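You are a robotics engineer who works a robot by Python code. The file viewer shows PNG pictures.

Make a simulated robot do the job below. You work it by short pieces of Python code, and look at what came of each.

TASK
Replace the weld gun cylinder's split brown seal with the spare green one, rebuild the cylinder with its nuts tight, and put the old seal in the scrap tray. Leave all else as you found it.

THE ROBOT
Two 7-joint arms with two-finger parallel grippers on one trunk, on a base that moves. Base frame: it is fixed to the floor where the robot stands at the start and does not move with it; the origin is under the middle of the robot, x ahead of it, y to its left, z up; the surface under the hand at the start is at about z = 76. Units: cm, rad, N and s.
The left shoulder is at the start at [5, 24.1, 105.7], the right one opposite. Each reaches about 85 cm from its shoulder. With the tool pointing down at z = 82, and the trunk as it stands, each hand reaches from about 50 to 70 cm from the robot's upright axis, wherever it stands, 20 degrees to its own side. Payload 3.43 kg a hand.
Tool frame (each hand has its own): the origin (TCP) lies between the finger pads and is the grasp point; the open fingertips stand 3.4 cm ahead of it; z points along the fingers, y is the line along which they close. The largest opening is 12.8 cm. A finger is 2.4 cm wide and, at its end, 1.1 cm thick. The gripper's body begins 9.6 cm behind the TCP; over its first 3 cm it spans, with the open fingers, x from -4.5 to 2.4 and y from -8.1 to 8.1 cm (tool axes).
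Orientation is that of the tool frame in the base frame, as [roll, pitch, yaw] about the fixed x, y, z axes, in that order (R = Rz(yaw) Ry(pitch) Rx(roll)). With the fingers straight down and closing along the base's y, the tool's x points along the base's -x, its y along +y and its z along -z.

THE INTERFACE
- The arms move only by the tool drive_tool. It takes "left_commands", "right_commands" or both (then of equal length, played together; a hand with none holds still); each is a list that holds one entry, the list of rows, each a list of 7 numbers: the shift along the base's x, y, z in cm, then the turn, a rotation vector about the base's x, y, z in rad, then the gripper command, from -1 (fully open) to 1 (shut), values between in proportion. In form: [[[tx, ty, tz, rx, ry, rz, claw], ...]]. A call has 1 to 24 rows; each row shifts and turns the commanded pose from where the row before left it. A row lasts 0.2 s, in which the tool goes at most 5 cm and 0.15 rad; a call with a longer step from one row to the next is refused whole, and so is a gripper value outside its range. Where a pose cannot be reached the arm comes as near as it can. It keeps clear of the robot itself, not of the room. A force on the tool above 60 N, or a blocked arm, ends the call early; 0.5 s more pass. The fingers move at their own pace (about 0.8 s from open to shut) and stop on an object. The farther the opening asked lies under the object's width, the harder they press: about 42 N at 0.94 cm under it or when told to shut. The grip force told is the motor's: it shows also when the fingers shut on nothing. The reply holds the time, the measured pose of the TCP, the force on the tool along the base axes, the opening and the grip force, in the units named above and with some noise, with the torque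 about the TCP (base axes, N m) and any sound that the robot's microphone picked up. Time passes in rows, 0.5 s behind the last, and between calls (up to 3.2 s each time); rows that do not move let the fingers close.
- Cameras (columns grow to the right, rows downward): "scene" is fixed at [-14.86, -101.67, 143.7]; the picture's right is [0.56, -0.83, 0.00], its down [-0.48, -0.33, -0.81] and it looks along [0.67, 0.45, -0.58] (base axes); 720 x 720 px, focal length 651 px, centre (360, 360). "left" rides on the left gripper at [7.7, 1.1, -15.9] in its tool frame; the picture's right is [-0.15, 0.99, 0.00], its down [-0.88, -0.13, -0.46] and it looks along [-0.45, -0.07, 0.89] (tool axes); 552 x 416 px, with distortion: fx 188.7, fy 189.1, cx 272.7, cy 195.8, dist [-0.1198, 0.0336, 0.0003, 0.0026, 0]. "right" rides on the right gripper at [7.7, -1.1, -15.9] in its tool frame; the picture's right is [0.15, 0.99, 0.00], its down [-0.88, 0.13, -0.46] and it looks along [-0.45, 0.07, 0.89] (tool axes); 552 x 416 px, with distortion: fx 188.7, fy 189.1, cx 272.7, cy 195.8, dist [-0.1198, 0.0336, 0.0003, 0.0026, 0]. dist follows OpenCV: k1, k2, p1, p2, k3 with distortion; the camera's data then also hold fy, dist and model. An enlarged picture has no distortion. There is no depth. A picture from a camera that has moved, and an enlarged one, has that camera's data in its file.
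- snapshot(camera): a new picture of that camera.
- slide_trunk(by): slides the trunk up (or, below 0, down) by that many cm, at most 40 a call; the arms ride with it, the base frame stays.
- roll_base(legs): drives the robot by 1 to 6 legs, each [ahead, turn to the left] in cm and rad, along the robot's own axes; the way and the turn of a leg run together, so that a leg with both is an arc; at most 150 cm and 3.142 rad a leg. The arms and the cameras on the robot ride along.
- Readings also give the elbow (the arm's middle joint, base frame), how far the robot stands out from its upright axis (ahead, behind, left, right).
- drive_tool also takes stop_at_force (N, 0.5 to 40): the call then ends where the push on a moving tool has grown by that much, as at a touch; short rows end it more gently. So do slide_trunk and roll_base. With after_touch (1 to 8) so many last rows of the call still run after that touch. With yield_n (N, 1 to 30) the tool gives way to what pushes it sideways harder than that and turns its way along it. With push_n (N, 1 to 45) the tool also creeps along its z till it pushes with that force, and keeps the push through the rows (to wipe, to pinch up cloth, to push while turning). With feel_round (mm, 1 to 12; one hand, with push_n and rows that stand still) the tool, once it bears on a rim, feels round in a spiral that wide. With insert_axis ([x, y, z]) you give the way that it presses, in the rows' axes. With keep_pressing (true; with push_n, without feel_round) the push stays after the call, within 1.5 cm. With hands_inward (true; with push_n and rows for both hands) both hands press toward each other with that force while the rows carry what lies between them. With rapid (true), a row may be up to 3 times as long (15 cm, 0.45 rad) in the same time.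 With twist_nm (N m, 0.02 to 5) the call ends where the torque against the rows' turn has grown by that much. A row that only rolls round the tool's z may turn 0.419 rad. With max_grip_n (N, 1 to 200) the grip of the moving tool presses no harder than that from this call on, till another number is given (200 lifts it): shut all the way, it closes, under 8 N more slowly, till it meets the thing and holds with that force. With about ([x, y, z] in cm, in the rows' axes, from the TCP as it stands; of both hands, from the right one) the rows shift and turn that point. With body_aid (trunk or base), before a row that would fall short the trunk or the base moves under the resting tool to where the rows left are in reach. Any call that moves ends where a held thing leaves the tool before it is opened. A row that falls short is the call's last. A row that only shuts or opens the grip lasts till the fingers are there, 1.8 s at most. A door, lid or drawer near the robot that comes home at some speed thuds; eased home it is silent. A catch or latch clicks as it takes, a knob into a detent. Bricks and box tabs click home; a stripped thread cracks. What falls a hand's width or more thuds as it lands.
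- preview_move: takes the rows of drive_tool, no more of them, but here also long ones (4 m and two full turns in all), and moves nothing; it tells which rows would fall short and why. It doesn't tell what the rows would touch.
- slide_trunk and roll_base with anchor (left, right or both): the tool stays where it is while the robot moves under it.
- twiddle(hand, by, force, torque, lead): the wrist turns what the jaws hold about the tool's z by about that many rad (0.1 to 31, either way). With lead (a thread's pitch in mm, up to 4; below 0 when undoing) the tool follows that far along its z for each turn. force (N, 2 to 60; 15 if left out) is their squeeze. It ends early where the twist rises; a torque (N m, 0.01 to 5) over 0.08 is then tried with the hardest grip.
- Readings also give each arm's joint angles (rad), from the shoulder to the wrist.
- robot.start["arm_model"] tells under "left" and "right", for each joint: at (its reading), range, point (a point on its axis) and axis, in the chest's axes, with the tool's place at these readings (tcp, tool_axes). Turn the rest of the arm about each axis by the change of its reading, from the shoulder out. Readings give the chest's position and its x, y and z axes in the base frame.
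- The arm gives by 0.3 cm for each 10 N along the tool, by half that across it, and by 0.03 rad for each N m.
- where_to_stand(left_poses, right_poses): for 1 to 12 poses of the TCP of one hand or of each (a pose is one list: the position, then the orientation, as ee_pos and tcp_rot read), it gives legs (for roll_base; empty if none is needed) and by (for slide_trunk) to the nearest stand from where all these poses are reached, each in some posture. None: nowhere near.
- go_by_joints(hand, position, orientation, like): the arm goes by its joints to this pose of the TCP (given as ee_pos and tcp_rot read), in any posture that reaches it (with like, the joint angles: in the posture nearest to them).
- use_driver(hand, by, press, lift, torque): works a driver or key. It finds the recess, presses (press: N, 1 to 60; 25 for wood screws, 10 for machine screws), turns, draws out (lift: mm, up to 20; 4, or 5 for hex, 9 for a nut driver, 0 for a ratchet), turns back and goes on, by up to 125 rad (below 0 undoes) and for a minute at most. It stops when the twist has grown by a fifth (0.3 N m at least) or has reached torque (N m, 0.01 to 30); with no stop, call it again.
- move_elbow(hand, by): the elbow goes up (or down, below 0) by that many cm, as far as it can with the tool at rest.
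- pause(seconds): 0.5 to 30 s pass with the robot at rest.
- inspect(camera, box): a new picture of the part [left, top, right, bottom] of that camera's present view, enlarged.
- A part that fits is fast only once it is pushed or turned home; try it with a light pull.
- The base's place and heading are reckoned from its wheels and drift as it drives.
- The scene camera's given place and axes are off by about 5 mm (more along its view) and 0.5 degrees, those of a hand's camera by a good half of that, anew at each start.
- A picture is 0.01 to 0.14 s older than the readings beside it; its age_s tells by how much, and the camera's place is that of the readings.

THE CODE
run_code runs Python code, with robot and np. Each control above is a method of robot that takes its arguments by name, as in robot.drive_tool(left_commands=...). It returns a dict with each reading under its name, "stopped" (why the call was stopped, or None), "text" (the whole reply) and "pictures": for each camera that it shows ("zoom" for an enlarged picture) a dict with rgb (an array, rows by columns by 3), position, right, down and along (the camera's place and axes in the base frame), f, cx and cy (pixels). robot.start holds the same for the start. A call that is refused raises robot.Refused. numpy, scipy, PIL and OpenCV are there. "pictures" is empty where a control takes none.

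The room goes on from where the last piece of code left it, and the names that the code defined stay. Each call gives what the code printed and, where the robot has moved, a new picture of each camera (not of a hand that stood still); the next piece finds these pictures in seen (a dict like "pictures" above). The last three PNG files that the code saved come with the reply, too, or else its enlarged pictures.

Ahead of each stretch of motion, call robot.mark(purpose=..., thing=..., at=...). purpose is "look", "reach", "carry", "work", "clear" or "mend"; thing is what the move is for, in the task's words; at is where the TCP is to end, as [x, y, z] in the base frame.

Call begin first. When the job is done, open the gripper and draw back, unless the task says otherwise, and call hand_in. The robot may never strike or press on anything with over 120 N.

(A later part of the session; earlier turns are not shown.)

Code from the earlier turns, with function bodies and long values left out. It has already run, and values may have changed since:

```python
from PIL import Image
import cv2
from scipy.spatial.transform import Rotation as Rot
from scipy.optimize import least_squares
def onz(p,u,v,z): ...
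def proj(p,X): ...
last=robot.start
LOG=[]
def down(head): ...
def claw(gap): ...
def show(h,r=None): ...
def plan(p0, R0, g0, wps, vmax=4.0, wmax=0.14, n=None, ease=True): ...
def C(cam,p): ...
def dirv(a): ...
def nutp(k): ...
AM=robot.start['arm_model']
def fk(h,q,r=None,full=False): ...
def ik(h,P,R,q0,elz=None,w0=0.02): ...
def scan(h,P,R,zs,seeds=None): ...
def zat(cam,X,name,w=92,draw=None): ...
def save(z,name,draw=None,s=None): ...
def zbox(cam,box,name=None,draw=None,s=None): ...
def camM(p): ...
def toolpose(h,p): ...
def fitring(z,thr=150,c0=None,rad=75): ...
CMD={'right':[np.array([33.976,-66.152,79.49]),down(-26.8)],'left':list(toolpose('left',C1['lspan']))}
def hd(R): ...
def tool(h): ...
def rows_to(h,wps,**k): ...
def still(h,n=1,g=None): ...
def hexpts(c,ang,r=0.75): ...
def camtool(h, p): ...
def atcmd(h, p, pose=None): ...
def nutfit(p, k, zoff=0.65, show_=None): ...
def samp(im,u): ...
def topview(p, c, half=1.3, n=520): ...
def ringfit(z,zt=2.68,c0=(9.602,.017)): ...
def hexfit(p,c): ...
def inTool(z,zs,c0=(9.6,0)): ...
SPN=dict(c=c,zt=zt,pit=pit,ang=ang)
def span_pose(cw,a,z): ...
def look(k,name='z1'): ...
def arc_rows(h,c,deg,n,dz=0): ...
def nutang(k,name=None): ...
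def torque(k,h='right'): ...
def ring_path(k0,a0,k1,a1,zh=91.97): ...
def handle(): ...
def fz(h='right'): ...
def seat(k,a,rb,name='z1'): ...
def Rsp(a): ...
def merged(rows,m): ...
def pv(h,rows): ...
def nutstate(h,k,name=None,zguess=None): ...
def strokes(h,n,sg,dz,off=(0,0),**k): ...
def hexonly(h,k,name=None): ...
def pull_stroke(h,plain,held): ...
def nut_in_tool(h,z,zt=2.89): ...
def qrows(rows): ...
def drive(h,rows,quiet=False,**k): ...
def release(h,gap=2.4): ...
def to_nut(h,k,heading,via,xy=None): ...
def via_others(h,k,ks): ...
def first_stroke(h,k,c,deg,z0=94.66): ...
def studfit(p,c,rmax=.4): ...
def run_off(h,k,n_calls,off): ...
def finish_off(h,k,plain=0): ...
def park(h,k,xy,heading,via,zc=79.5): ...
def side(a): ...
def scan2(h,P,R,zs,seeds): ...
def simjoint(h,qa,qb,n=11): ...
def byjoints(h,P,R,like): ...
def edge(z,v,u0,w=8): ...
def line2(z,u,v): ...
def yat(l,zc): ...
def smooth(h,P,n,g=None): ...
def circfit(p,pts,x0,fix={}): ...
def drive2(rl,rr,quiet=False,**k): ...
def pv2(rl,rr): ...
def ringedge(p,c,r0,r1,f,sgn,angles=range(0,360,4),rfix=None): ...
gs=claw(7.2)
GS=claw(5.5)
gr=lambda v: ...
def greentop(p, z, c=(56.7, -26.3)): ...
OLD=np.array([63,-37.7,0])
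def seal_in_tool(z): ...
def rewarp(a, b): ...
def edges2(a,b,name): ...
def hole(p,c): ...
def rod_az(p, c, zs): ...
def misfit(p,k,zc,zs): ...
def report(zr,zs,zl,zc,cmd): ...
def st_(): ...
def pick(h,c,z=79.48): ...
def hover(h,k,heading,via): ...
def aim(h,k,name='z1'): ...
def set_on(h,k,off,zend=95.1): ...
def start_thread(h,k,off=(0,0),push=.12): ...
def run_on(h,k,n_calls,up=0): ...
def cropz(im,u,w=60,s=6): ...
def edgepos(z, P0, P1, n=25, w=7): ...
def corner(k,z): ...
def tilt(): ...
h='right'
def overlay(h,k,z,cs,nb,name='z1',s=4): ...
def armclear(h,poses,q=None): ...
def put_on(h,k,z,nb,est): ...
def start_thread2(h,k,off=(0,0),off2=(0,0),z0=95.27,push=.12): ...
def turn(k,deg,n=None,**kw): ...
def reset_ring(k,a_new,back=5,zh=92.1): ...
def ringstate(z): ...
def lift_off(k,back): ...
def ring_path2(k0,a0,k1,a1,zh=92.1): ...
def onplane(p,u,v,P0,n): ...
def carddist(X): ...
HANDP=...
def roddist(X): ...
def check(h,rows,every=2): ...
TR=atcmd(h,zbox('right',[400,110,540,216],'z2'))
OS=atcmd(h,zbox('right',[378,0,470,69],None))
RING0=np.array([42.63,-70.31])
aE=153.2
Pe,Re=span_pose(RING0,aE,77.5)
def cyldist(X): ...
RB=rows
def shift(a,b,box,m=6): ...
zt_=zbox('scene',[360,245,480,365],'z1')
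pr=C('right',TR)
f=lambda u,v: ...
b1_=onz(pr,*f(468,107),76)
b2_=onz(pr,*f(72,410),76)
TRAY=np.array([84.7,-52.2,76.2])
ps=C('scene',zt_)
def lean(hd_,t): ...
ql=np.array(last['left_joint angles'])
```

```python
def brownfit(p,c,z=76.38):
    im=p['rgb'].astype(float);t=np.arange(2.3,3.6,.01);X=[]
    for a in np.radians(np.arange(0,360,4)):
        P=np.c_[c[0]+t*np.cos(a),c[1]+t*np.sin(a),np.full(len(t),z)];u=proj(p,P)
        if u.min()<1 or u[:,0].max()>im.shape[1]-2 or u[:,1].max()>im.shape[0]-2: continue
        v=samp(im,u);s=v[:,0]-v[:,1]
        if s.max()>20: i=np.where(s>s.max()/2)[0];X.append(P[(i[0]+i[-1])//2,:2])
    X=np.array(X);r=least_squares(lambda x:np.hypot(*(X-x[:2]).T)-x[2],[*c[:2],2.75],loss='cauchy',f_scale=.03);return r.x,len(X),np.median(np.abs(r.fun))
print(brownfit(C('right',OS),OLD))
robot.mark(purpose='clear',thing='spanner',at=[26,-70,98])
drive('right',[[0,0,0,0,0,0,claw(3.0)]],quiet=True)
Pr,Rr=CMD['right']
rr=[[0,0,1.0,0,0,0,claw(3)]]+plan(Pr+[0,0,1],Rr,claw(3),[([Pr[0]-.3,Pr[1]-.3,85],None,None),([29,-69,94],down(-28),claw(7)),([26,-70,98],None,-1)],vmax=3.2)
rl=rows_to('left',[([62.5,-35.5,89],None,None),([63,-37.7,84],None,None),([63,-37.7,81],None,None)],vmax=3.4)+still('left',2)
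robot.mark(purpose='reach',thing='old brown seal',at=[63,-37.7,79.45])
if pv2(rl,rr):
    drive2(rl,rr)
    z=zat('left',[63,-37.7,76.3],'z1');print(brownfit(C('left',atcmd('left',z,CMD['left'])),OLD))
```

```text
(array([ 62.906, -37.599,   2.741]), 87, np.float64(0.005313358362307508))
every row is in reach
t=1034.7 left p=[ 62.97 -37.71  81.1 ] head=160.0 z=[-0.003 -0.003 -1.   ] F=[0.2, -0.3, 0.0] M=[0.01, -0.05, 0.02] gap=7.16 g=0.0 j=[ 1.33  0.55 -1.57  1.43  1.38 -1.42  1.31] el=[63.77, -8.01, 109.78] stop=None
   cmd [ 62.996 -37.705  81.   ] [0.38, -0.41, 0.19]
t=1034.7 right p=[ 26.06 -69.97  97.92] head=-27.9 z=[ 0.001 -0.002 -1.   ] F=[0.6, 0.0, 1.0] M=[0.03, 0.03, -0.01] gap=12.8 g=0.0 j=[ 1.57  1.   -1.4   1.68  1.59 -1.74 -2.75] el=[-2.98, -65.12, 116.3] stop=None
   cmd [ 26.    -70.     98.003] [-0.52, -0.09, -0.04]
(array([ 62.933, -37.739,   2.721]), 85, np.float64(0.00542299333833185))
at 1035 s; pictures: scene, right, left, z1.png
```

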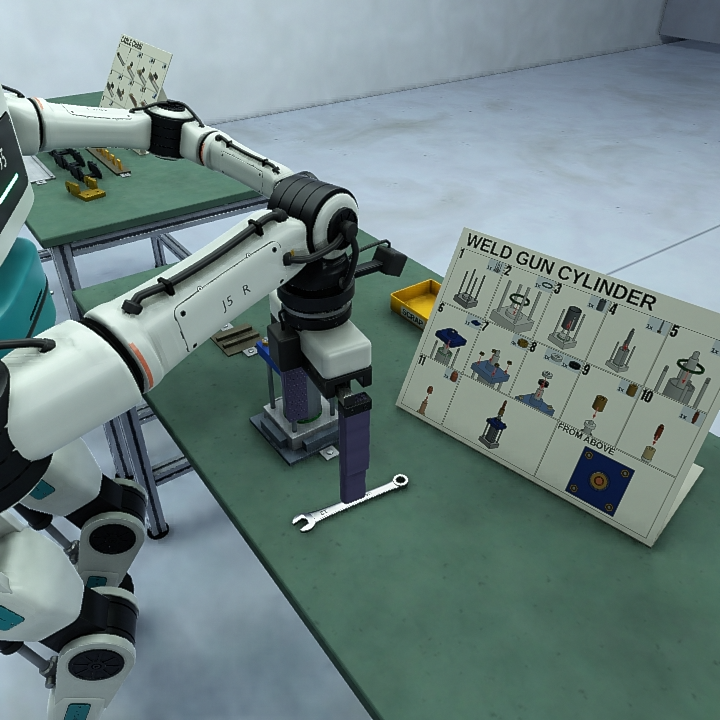

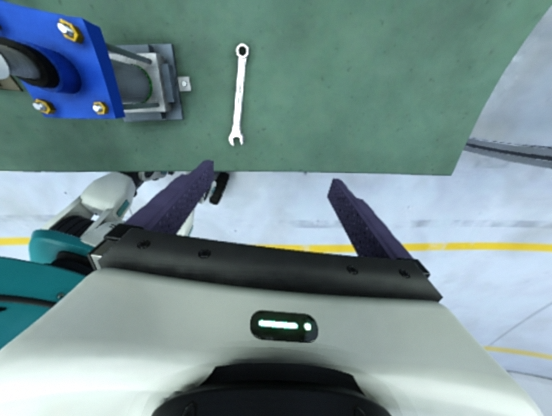

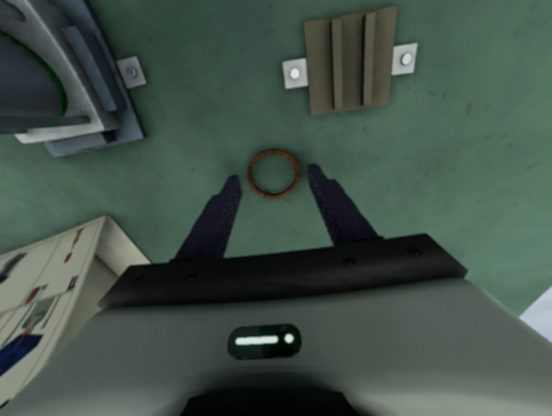

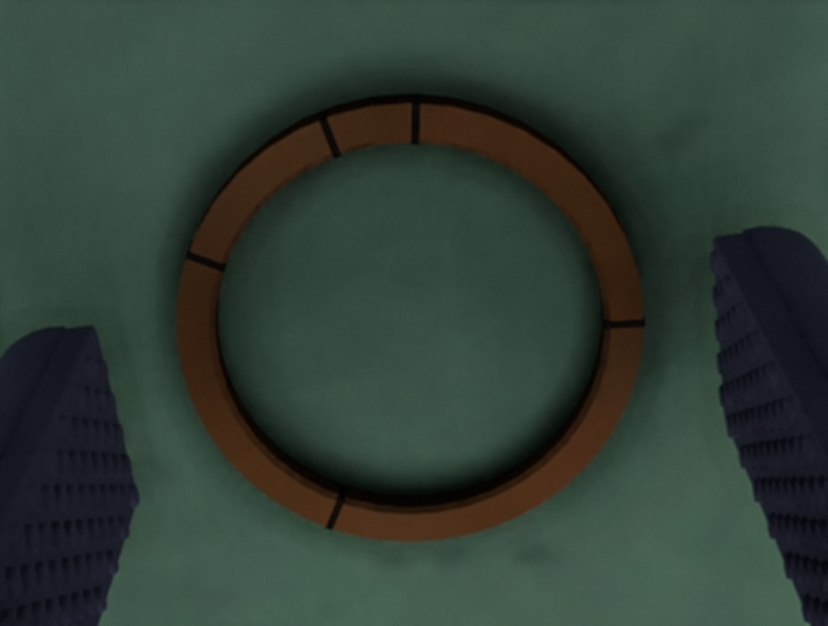

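```python
h='left'
for r in LOG:
    if np.linalg.norm(np.array(r['left_ee_pos'])-[63,-37.7,79.5])<1: print(r['time_s'],r['left_ee_pos'],r['left_finger_gap'],r['left_force'])
d=np.array([62.94,-37.73,79.38])-CMD[h][0]
drive(h,[[d[0],d[1],d[2]*.55,0,0,0,gs],[0,0,d[2]*.32,0,0,0,gs],[0,0,d[2]*.13,0,0,0,gs],[0,0,0,0,0,0,GS],[0,0,0,0,0,0,GS]])
z=zat('left',[63,-37.7,76.3],'z1')
```

```text
489.5 [62.99, -37.8, 80.41] 5.89 [0.7, 0.2, -0.7]
491.0 [62.94, -37.79, 79.58] 5.89 [0.6, 0.3, 0.3]
491.8 [62.87, -37.81, 79.43] 7.19 [-0.4, -0.1, -0.2]
t=1036.5 left p=[ 62.85 -37.97  79.62] head=160.0 z=[-0.003 -0.003 -1.   ] F=[0.4, -0.5, 0.2] M=[-0.01, 0.0, -0.05] gap=5.86 g=16.0 j=[ 1.3   0.53 -1.57  1.4   1.37 -1.4   1.31] el=[64.0, -8.35, 109.13] stop=None
   cmd [ 62.936 -37.735  79.38 ] 159.98 cam [ 62.933 -37.753  79.753] 160.07 meanF [-0.15, 0.12, -0.26]
at 1037 s; pictures: scene, left, z1.png
```

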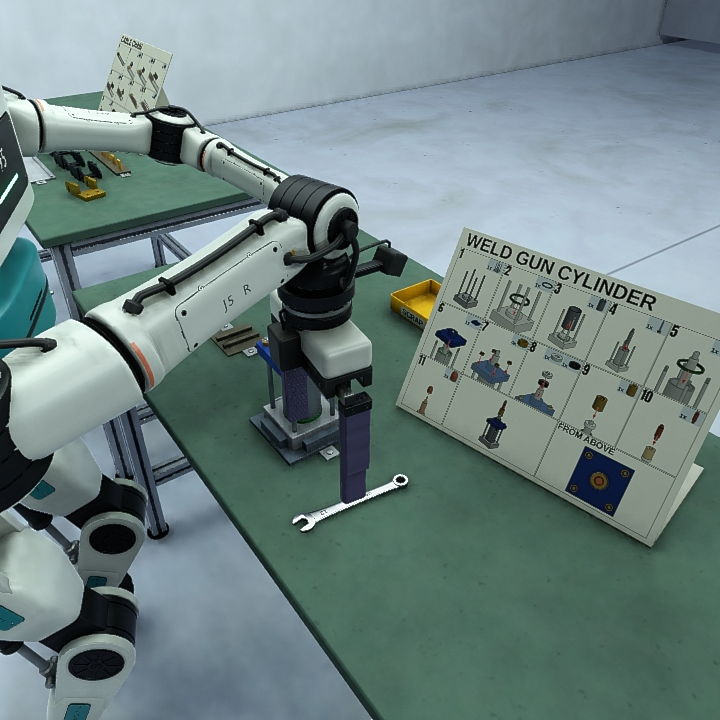

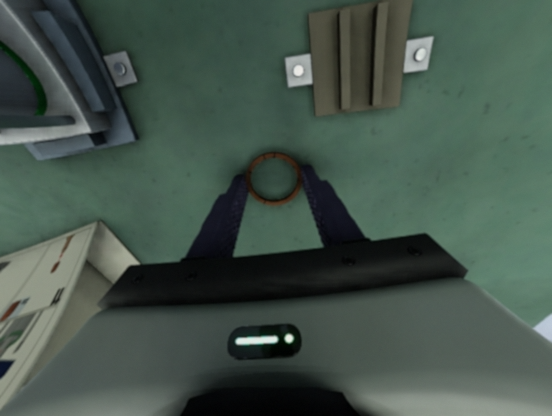

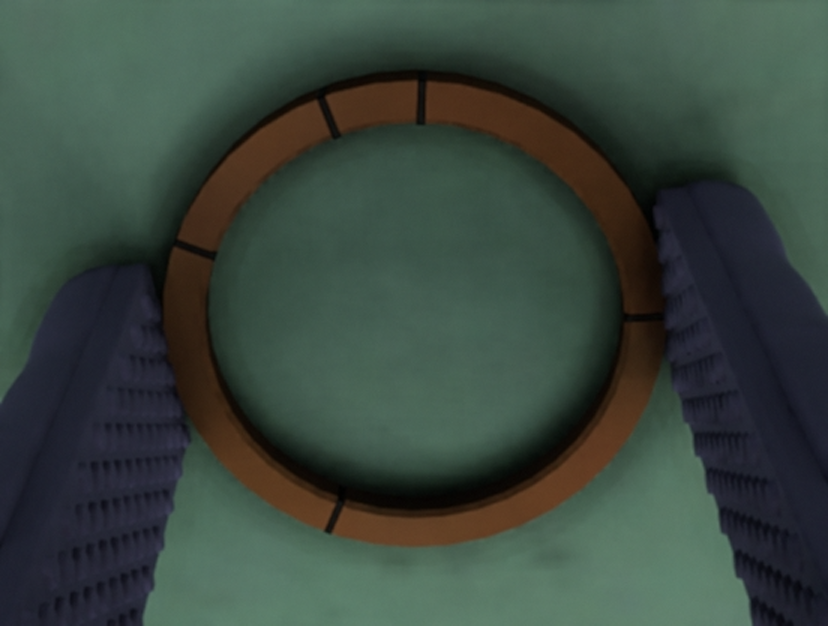

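```python
RT=lean(156,36);cT=TRAY+1.0*dirv(70)+.3*dirv(-20)
def tcp_for(c,R=RT): return np.array(c)-R.apply([0,0,3.3])
Pend=tcp_for(cT+[0,0,1.05]);Pab=tcp_for(cT+[0,0,6.2])
robot.mark(purpose='carry',thing='old brown seal to the scrap tray',at=list(Pend))
P0=CMD[h][0]
rows=[[0,0,.5,0,0,0,GS]]+plan(P0+[0,0,.5],CMD[h][1],GS,[(P0+[.5,-.3,4.5],lean(160,3),None),([72,-43.5,87],lean(158,20),None),(Pab+[-2,1.5,1.5],lean(156,34),None),(Pab,RT,None)],vmax=2.8)+still(h,2)
P,R=CMD[h][0].copy(),CMD[h][1]
for i,r_ in enumerate(rows):
    P=P+r_[:3];R=Rot.from_rotvec(r_[3:6])*R;Hn=P+R.apply(HANDP*[1,-1,1])
    print(i,P.round(1),'card',round(carddist(Hn),1),'cyl',round(cyldist(Hn),1),'rod',round(roddist(Hn),1),'low',(P+R.apply([3,0,3.5]))[2].round(1))
if pv(h,rows+[[0,0,-2.6,0,0,0,GS]]*2):
    drive(h,rows)
    z=zbox('left',[170,90,380,248],'z1');z2_=zbox('scene',[360,215,490,345],'z2')
```

```text
0 [ 62.9 -37.7  79.9] card 15.6 cyl 9.0 rod 13.4 low 76.4
1 [ 63.1 -37.8  81.2] card 15.7 cyl 9.0 rod 13.4 low 77.6
2 [ 63.4 -38.   83.7] card 16.1 cyl 9.0 rod 13.4 low 80.1
3 [ 65.4 -39.3  84.6] card 15.1 cyl 9.9 rod 14.2 low 80.8
4 [ 67.5 -40.6  85.4] card 13.9 cyl 11.0 rod 14.9 low 81.4
5 [ 69.6 -42.   86.1] card 12.8 cyl 12.4 rod 15.7 low 82.0
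6 [ 71.7 -43.3  86.9] card 11.8 cyl 13.8 rod 16.6 low 82.6
7 [ 74.  -44.6  86.9] card 10.7 cyl 15.3 rod 17.9 low 82.5
8 [ 76.2 -46.   86.8] card 9.8 cyl 16.3 rod 19.4 low 82.3
9 [ 78.4 -47.3  86.7] card 9.2 cyl 16.7 rod 20.9 low 82.2
10 [ 80.7 -48.6  86.6] card 8.9 cyl 17.4 rod 22.0 low 82.0
11 [ 82.7 -49.9  85.7] card 8.1 cyl 18.2 rod 22.9 low 81.2
12 [ 83.6 -50.6  85.1] card 7.9 cyl 18.6 rod 23.0 low 80.5
13 [ 83.6 -50.6  85.1] card 7.9 cyl 18.6 rod 23.0 low 80.5
14 [ 83.6 -50.6  85.1] card 7.9 cyl 18.6 rod 23.0 low 80.5
every row is in reach
t=1039.6 left p=[ 83.42 -50.49  85.32] head=155.9 z=[ 0.536 -0.243 -0.809] F=[0.1, 0.3, -1.0] M=[0.0, -0.04, -0.01] gap=5.86 g=16.5 j=[ 1.39  0.21 -1.62  0.67  0.99 -0.99  1.03] el=[59.25, -17.52, 109.95] stop=None
   cmd [ 83.556 -50.575  85.07 ] 156.0 cam [ 83.445 -50.583  85.326] 156.15 meanF [0.66, -0.16, 0.13]
at 1040 s; pictures: scene, left, z1.png, z2.png
```

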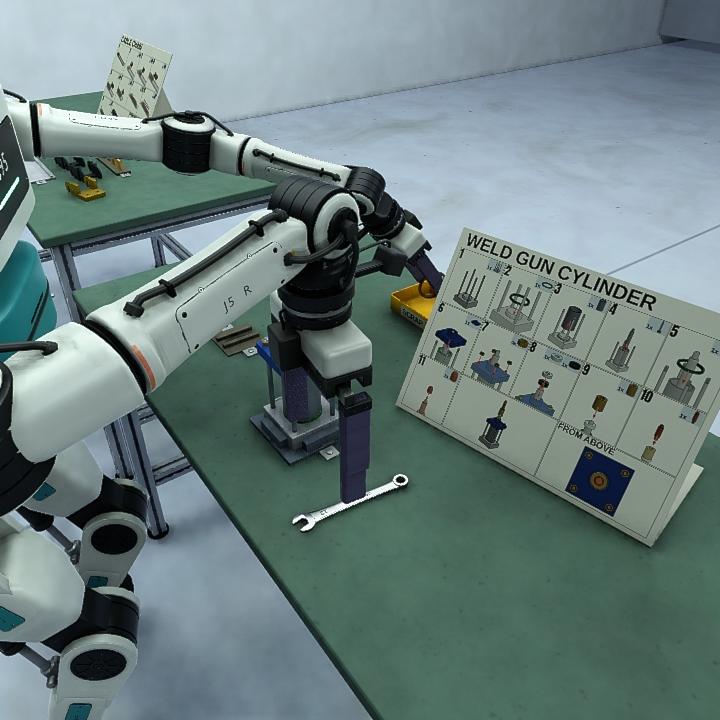

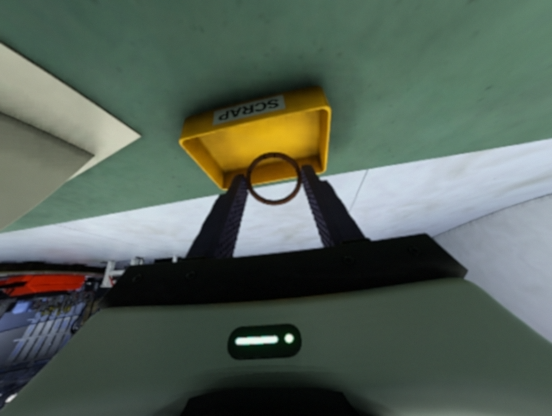

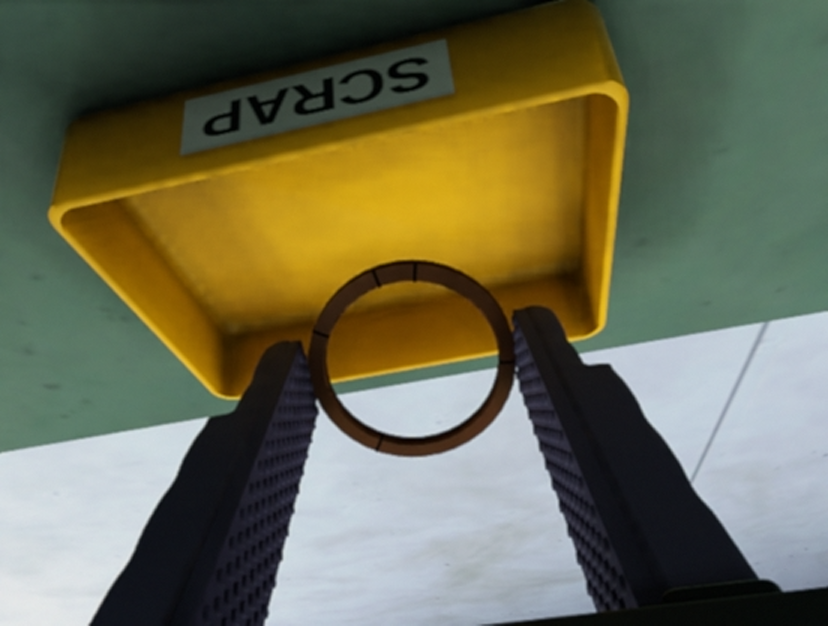

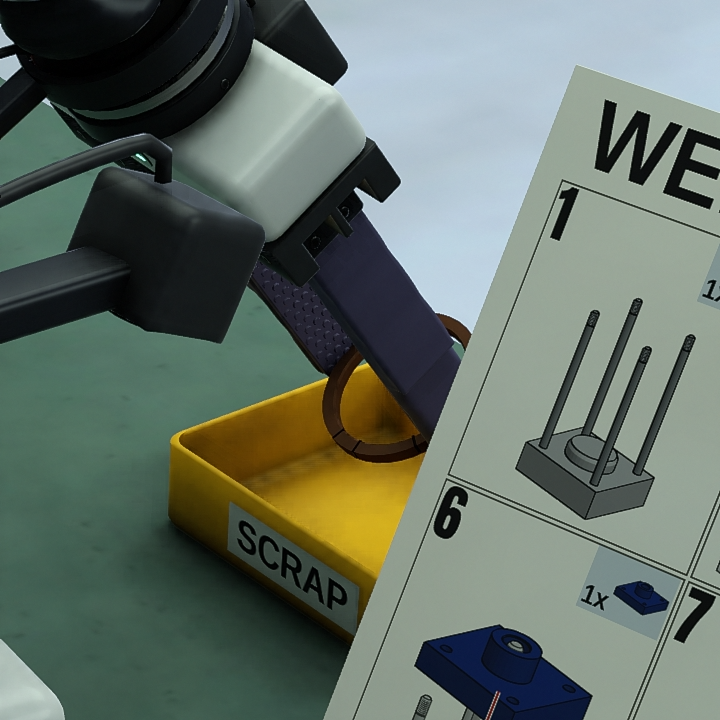

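```python
pl=C('left',atcmd('left',z,(CMD[h][0]+[-.1,0,.25],CMD[h][1])))
K=np.array([onz(pl,*f(*u),79.45) for u in((626,86),(50,213),(222,398),(604,334))]);print(K.round(1),K.mean(0))
ct_=K.mean(0);sc=CMD[h][0]+[-.1,0,.25]+CMD[h][1].apply([0,0,3.3]);print('seal vs tray centre (along, across)',(sc-ct_)@dirv(70),(sc-ct_)@dirv(-20))
e=np.clip(.6-(sc-ct_)@dirv(70),-.7,.7)*dirv(70)+np.clip(.2-(sc-ct_)@dirv(-20),-.7,.7)*dirv(-20);print(e)
r1=[[e[0]*.6,e[1]*.6,-1.6,0,0,0,GS],[e[0]*.4,e[1]*.4,-1.6,0,0,0,GS],[0,0,-.8,0,0,0,GS]];r2=[[0,0,-.25,0,0,0,GS]]*5+still(h,1)
if pv(h,r1+r2):
    drive(h,r1,quiet=True)
    if not last['stopped']: drive(h,r2,stop_at_force=3)
    z=zbox('left',[170,90,380,248],'z1');z2_=zbox('scene',[360,215,490,345],'z2')
```

```text
[[ 82.4 -43.6  79.4]
 [ 77.4 -57.4  79.4]
 [ 87.2 -60.9  79.4]
 [ 92.5 -47.1  79.4]] [ 84.892 -52.248  79.45 ]
seal vs tray centre (along, across) 0.9467366940073151 0.012879158185215225
[ 0.057 -0.39   0.   ]
every row is in reach
t=1042.3 left p=[ 83.58 -51.06  80.2 ] head=155.9 z=[ 0.535 -0.244 -0.809] F=[0.7, -0.4, 0.8] M=[0.02, 0.0, 0.02] gap=5.86 g=16.8 j=[ 1.3   0.07 -1.59  0.4   0.99 -0.86  0.93] el=[56.03, -20.72, 107.28] stop=None
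   cmd [ 83.616 -50.965  79.82 ] 156.0 cam [ 83.688 -50.989  80.257] 155.98 meanF None
at 1042 s; pictures: scene, left, z1.png, z2.png
```

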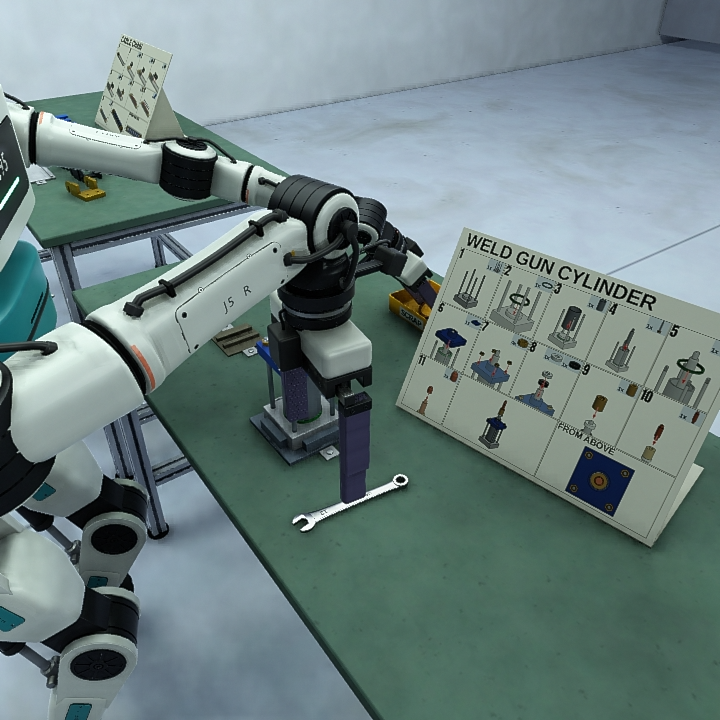

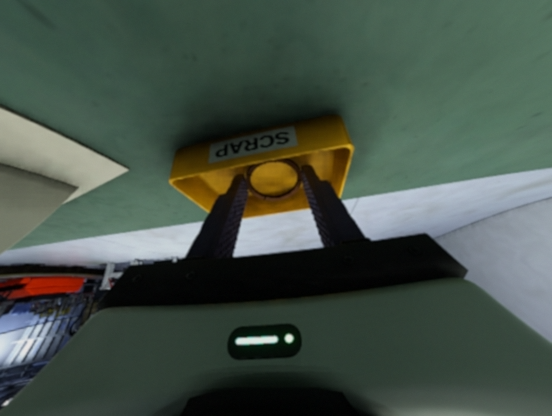

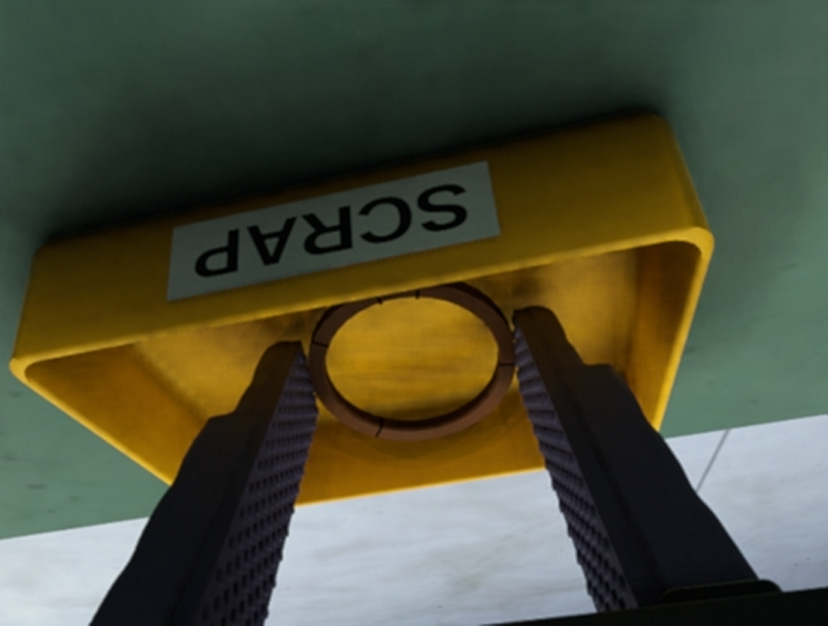

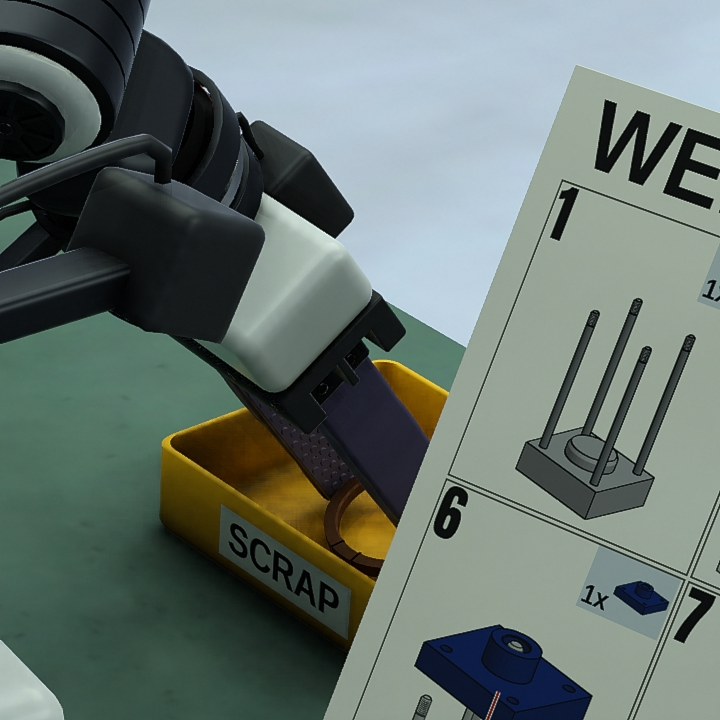

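```python
robot.mark(purpose='clear',thing='old brown seal',at=[64,-28,100])
drive(h,[[0,0,0,0,0,0,claw(7.0)]],quiet=True)
P0=CMD[h][0];g=claw(7.0)
rows=[[0,0,.8,0,0,0,g]]+plan(P0+[0,0,.8],CMD[h][1],g,[(P0+[-.5,.3,6.5],None,None),([74,-42,93],lean(158,20),claw(9)),([64,-28,100],down(160),-1)],vmax=3.4)
if pv(h,rows):
    drive(h,rows)
    z2_=zbox('scene',[360,245,480,365],'z2')
    z=zat('left',TRAY,'z1',w=130)
```

```text
every row is in reach
t=1046.6 left p=[ 64.09 -28.09 100.48] head=159.9 z=[ 0.005 -0.005 -1.   ] F=[0.2, 0.2, -0.9] M=[0.01, -0.03, -0.01] gap=12.79 g=0.1 j=[ 1.64  0.87 -1.41  1.78  1.66 -1.77  1.34] el=[65.66, 1.44, 117.87] stop=None
   cmd [ 63.996 -28.005 100.   ] 160.0 cam [ 64.024 -27.96  100.363] 159.88 meanF None
at 1047 s; pictures: scene, left, z2.png, z1.png
```

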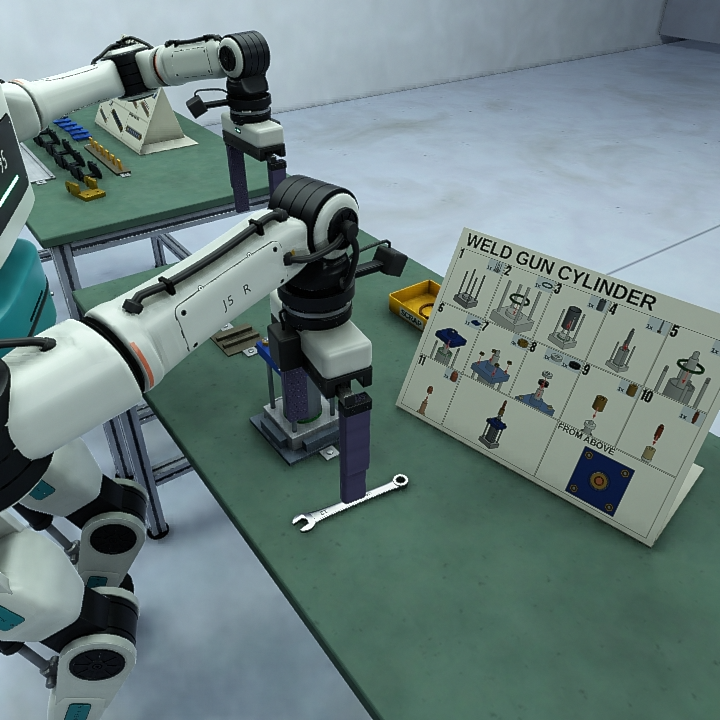

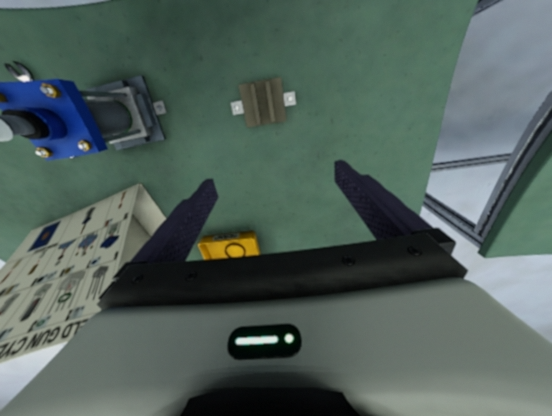

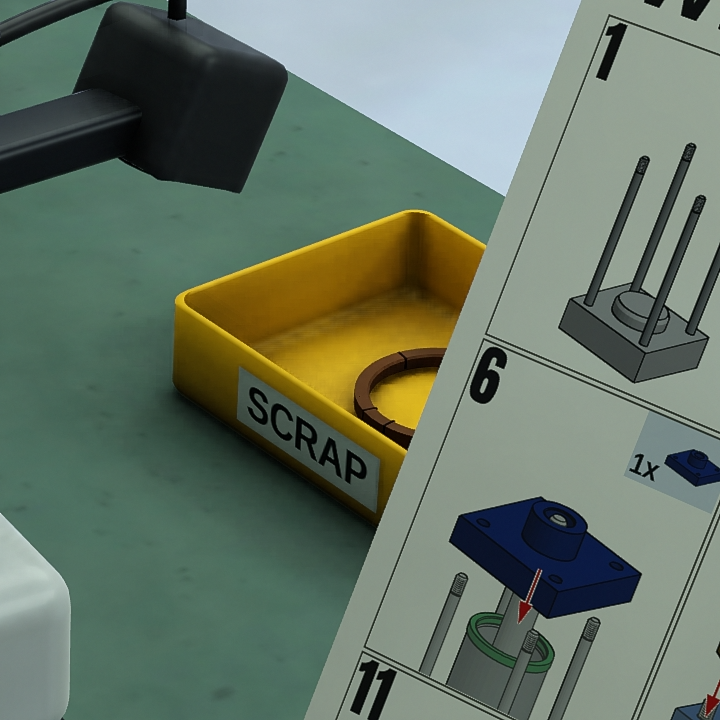

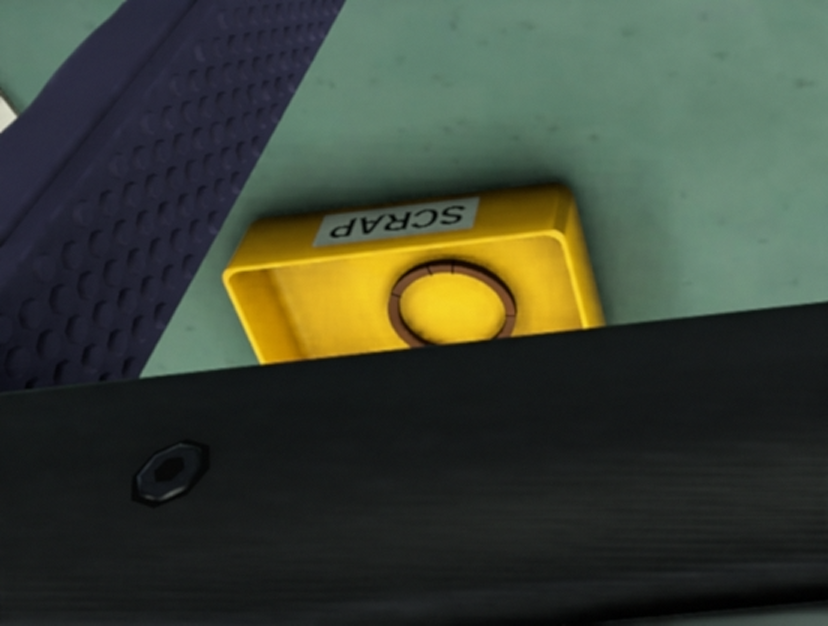

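```python
s0=robot.start['pictures']['scene']['rgb'];s1=robot.snapshot(camera='scene')['pictures']['scene']['rgb']
Image.fromarray(np.hstack([cv2.resize(s[200:600,180:720],None,fx=1.4,fy=1.4,interpolation=cv2.INTER_CUBIC) for s in(s0,s1)])).save('z1.png')
zbox('right',[0,0,200,151],'z2');zbox('left',[0,40,190,183],'z3')
show('left');show('right')
```

```text
t=1046.6 left p=[ 64.09 -28.09 100.48] head=159.9 z=[ 0.005 -0.005 -1.   ] F=[0.2, 0.2, -0.9] M=[0.01, -0.03, -0.01] gap=12.79 g=0.1 j=[ 1.64  0.87 -1.41  1.78  1.66 -1.77  1.34] el=[65.66, 1.44, 117.87] stop=None
t=1046.6 right p=[ 26.09 -69.97  97.9 ] head=-27.9 z=[ 0.    -0.002 -1.   ] F=[-0.6, 0.9, 0.4] M=[0.02, 0.03, 0.01] gap=12.8 g=0.0 j=[ 1.59  1.   -1.42  1.67  1.6  -1.74 -2.75] el=[-3.53, -65.34, 116.44] stop=None
at 1047 s; pictures: z1.png, z2.png, z3.png
```

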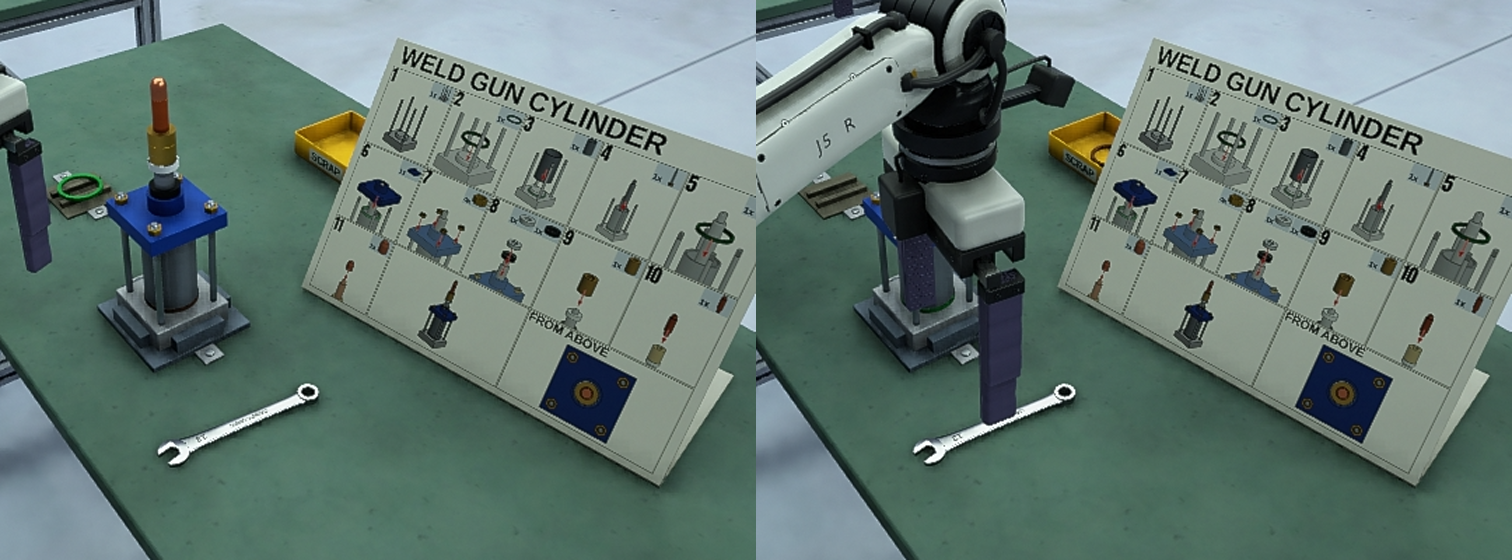

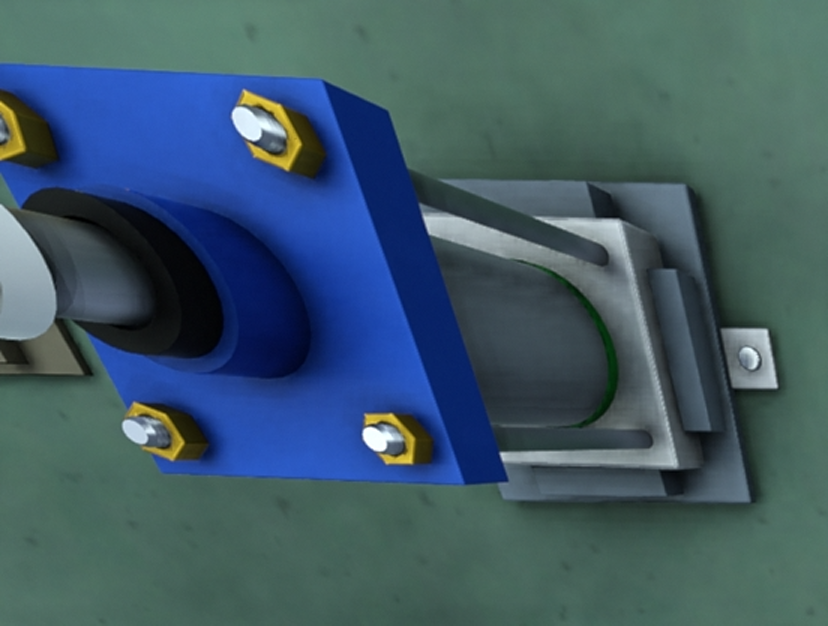

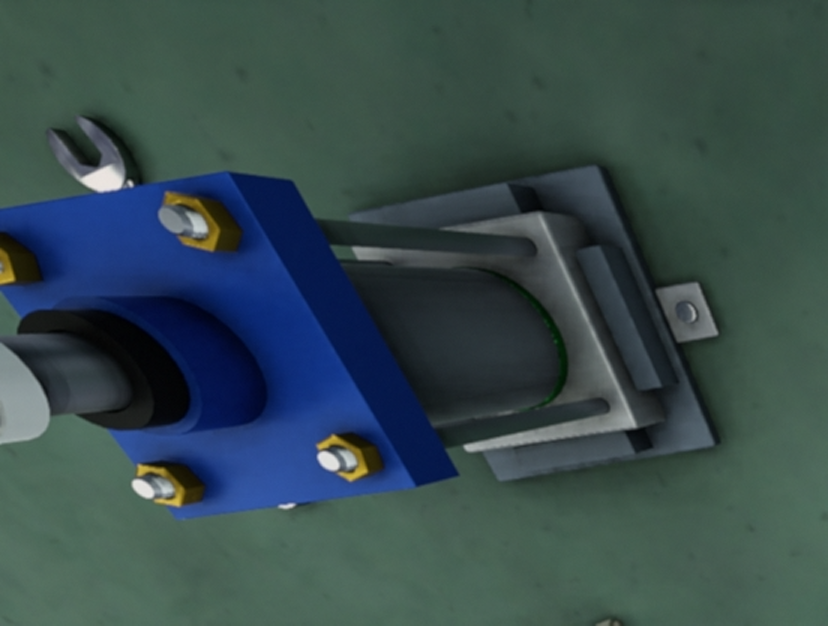

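Request:
hand_in()

```text
Handed in.
```

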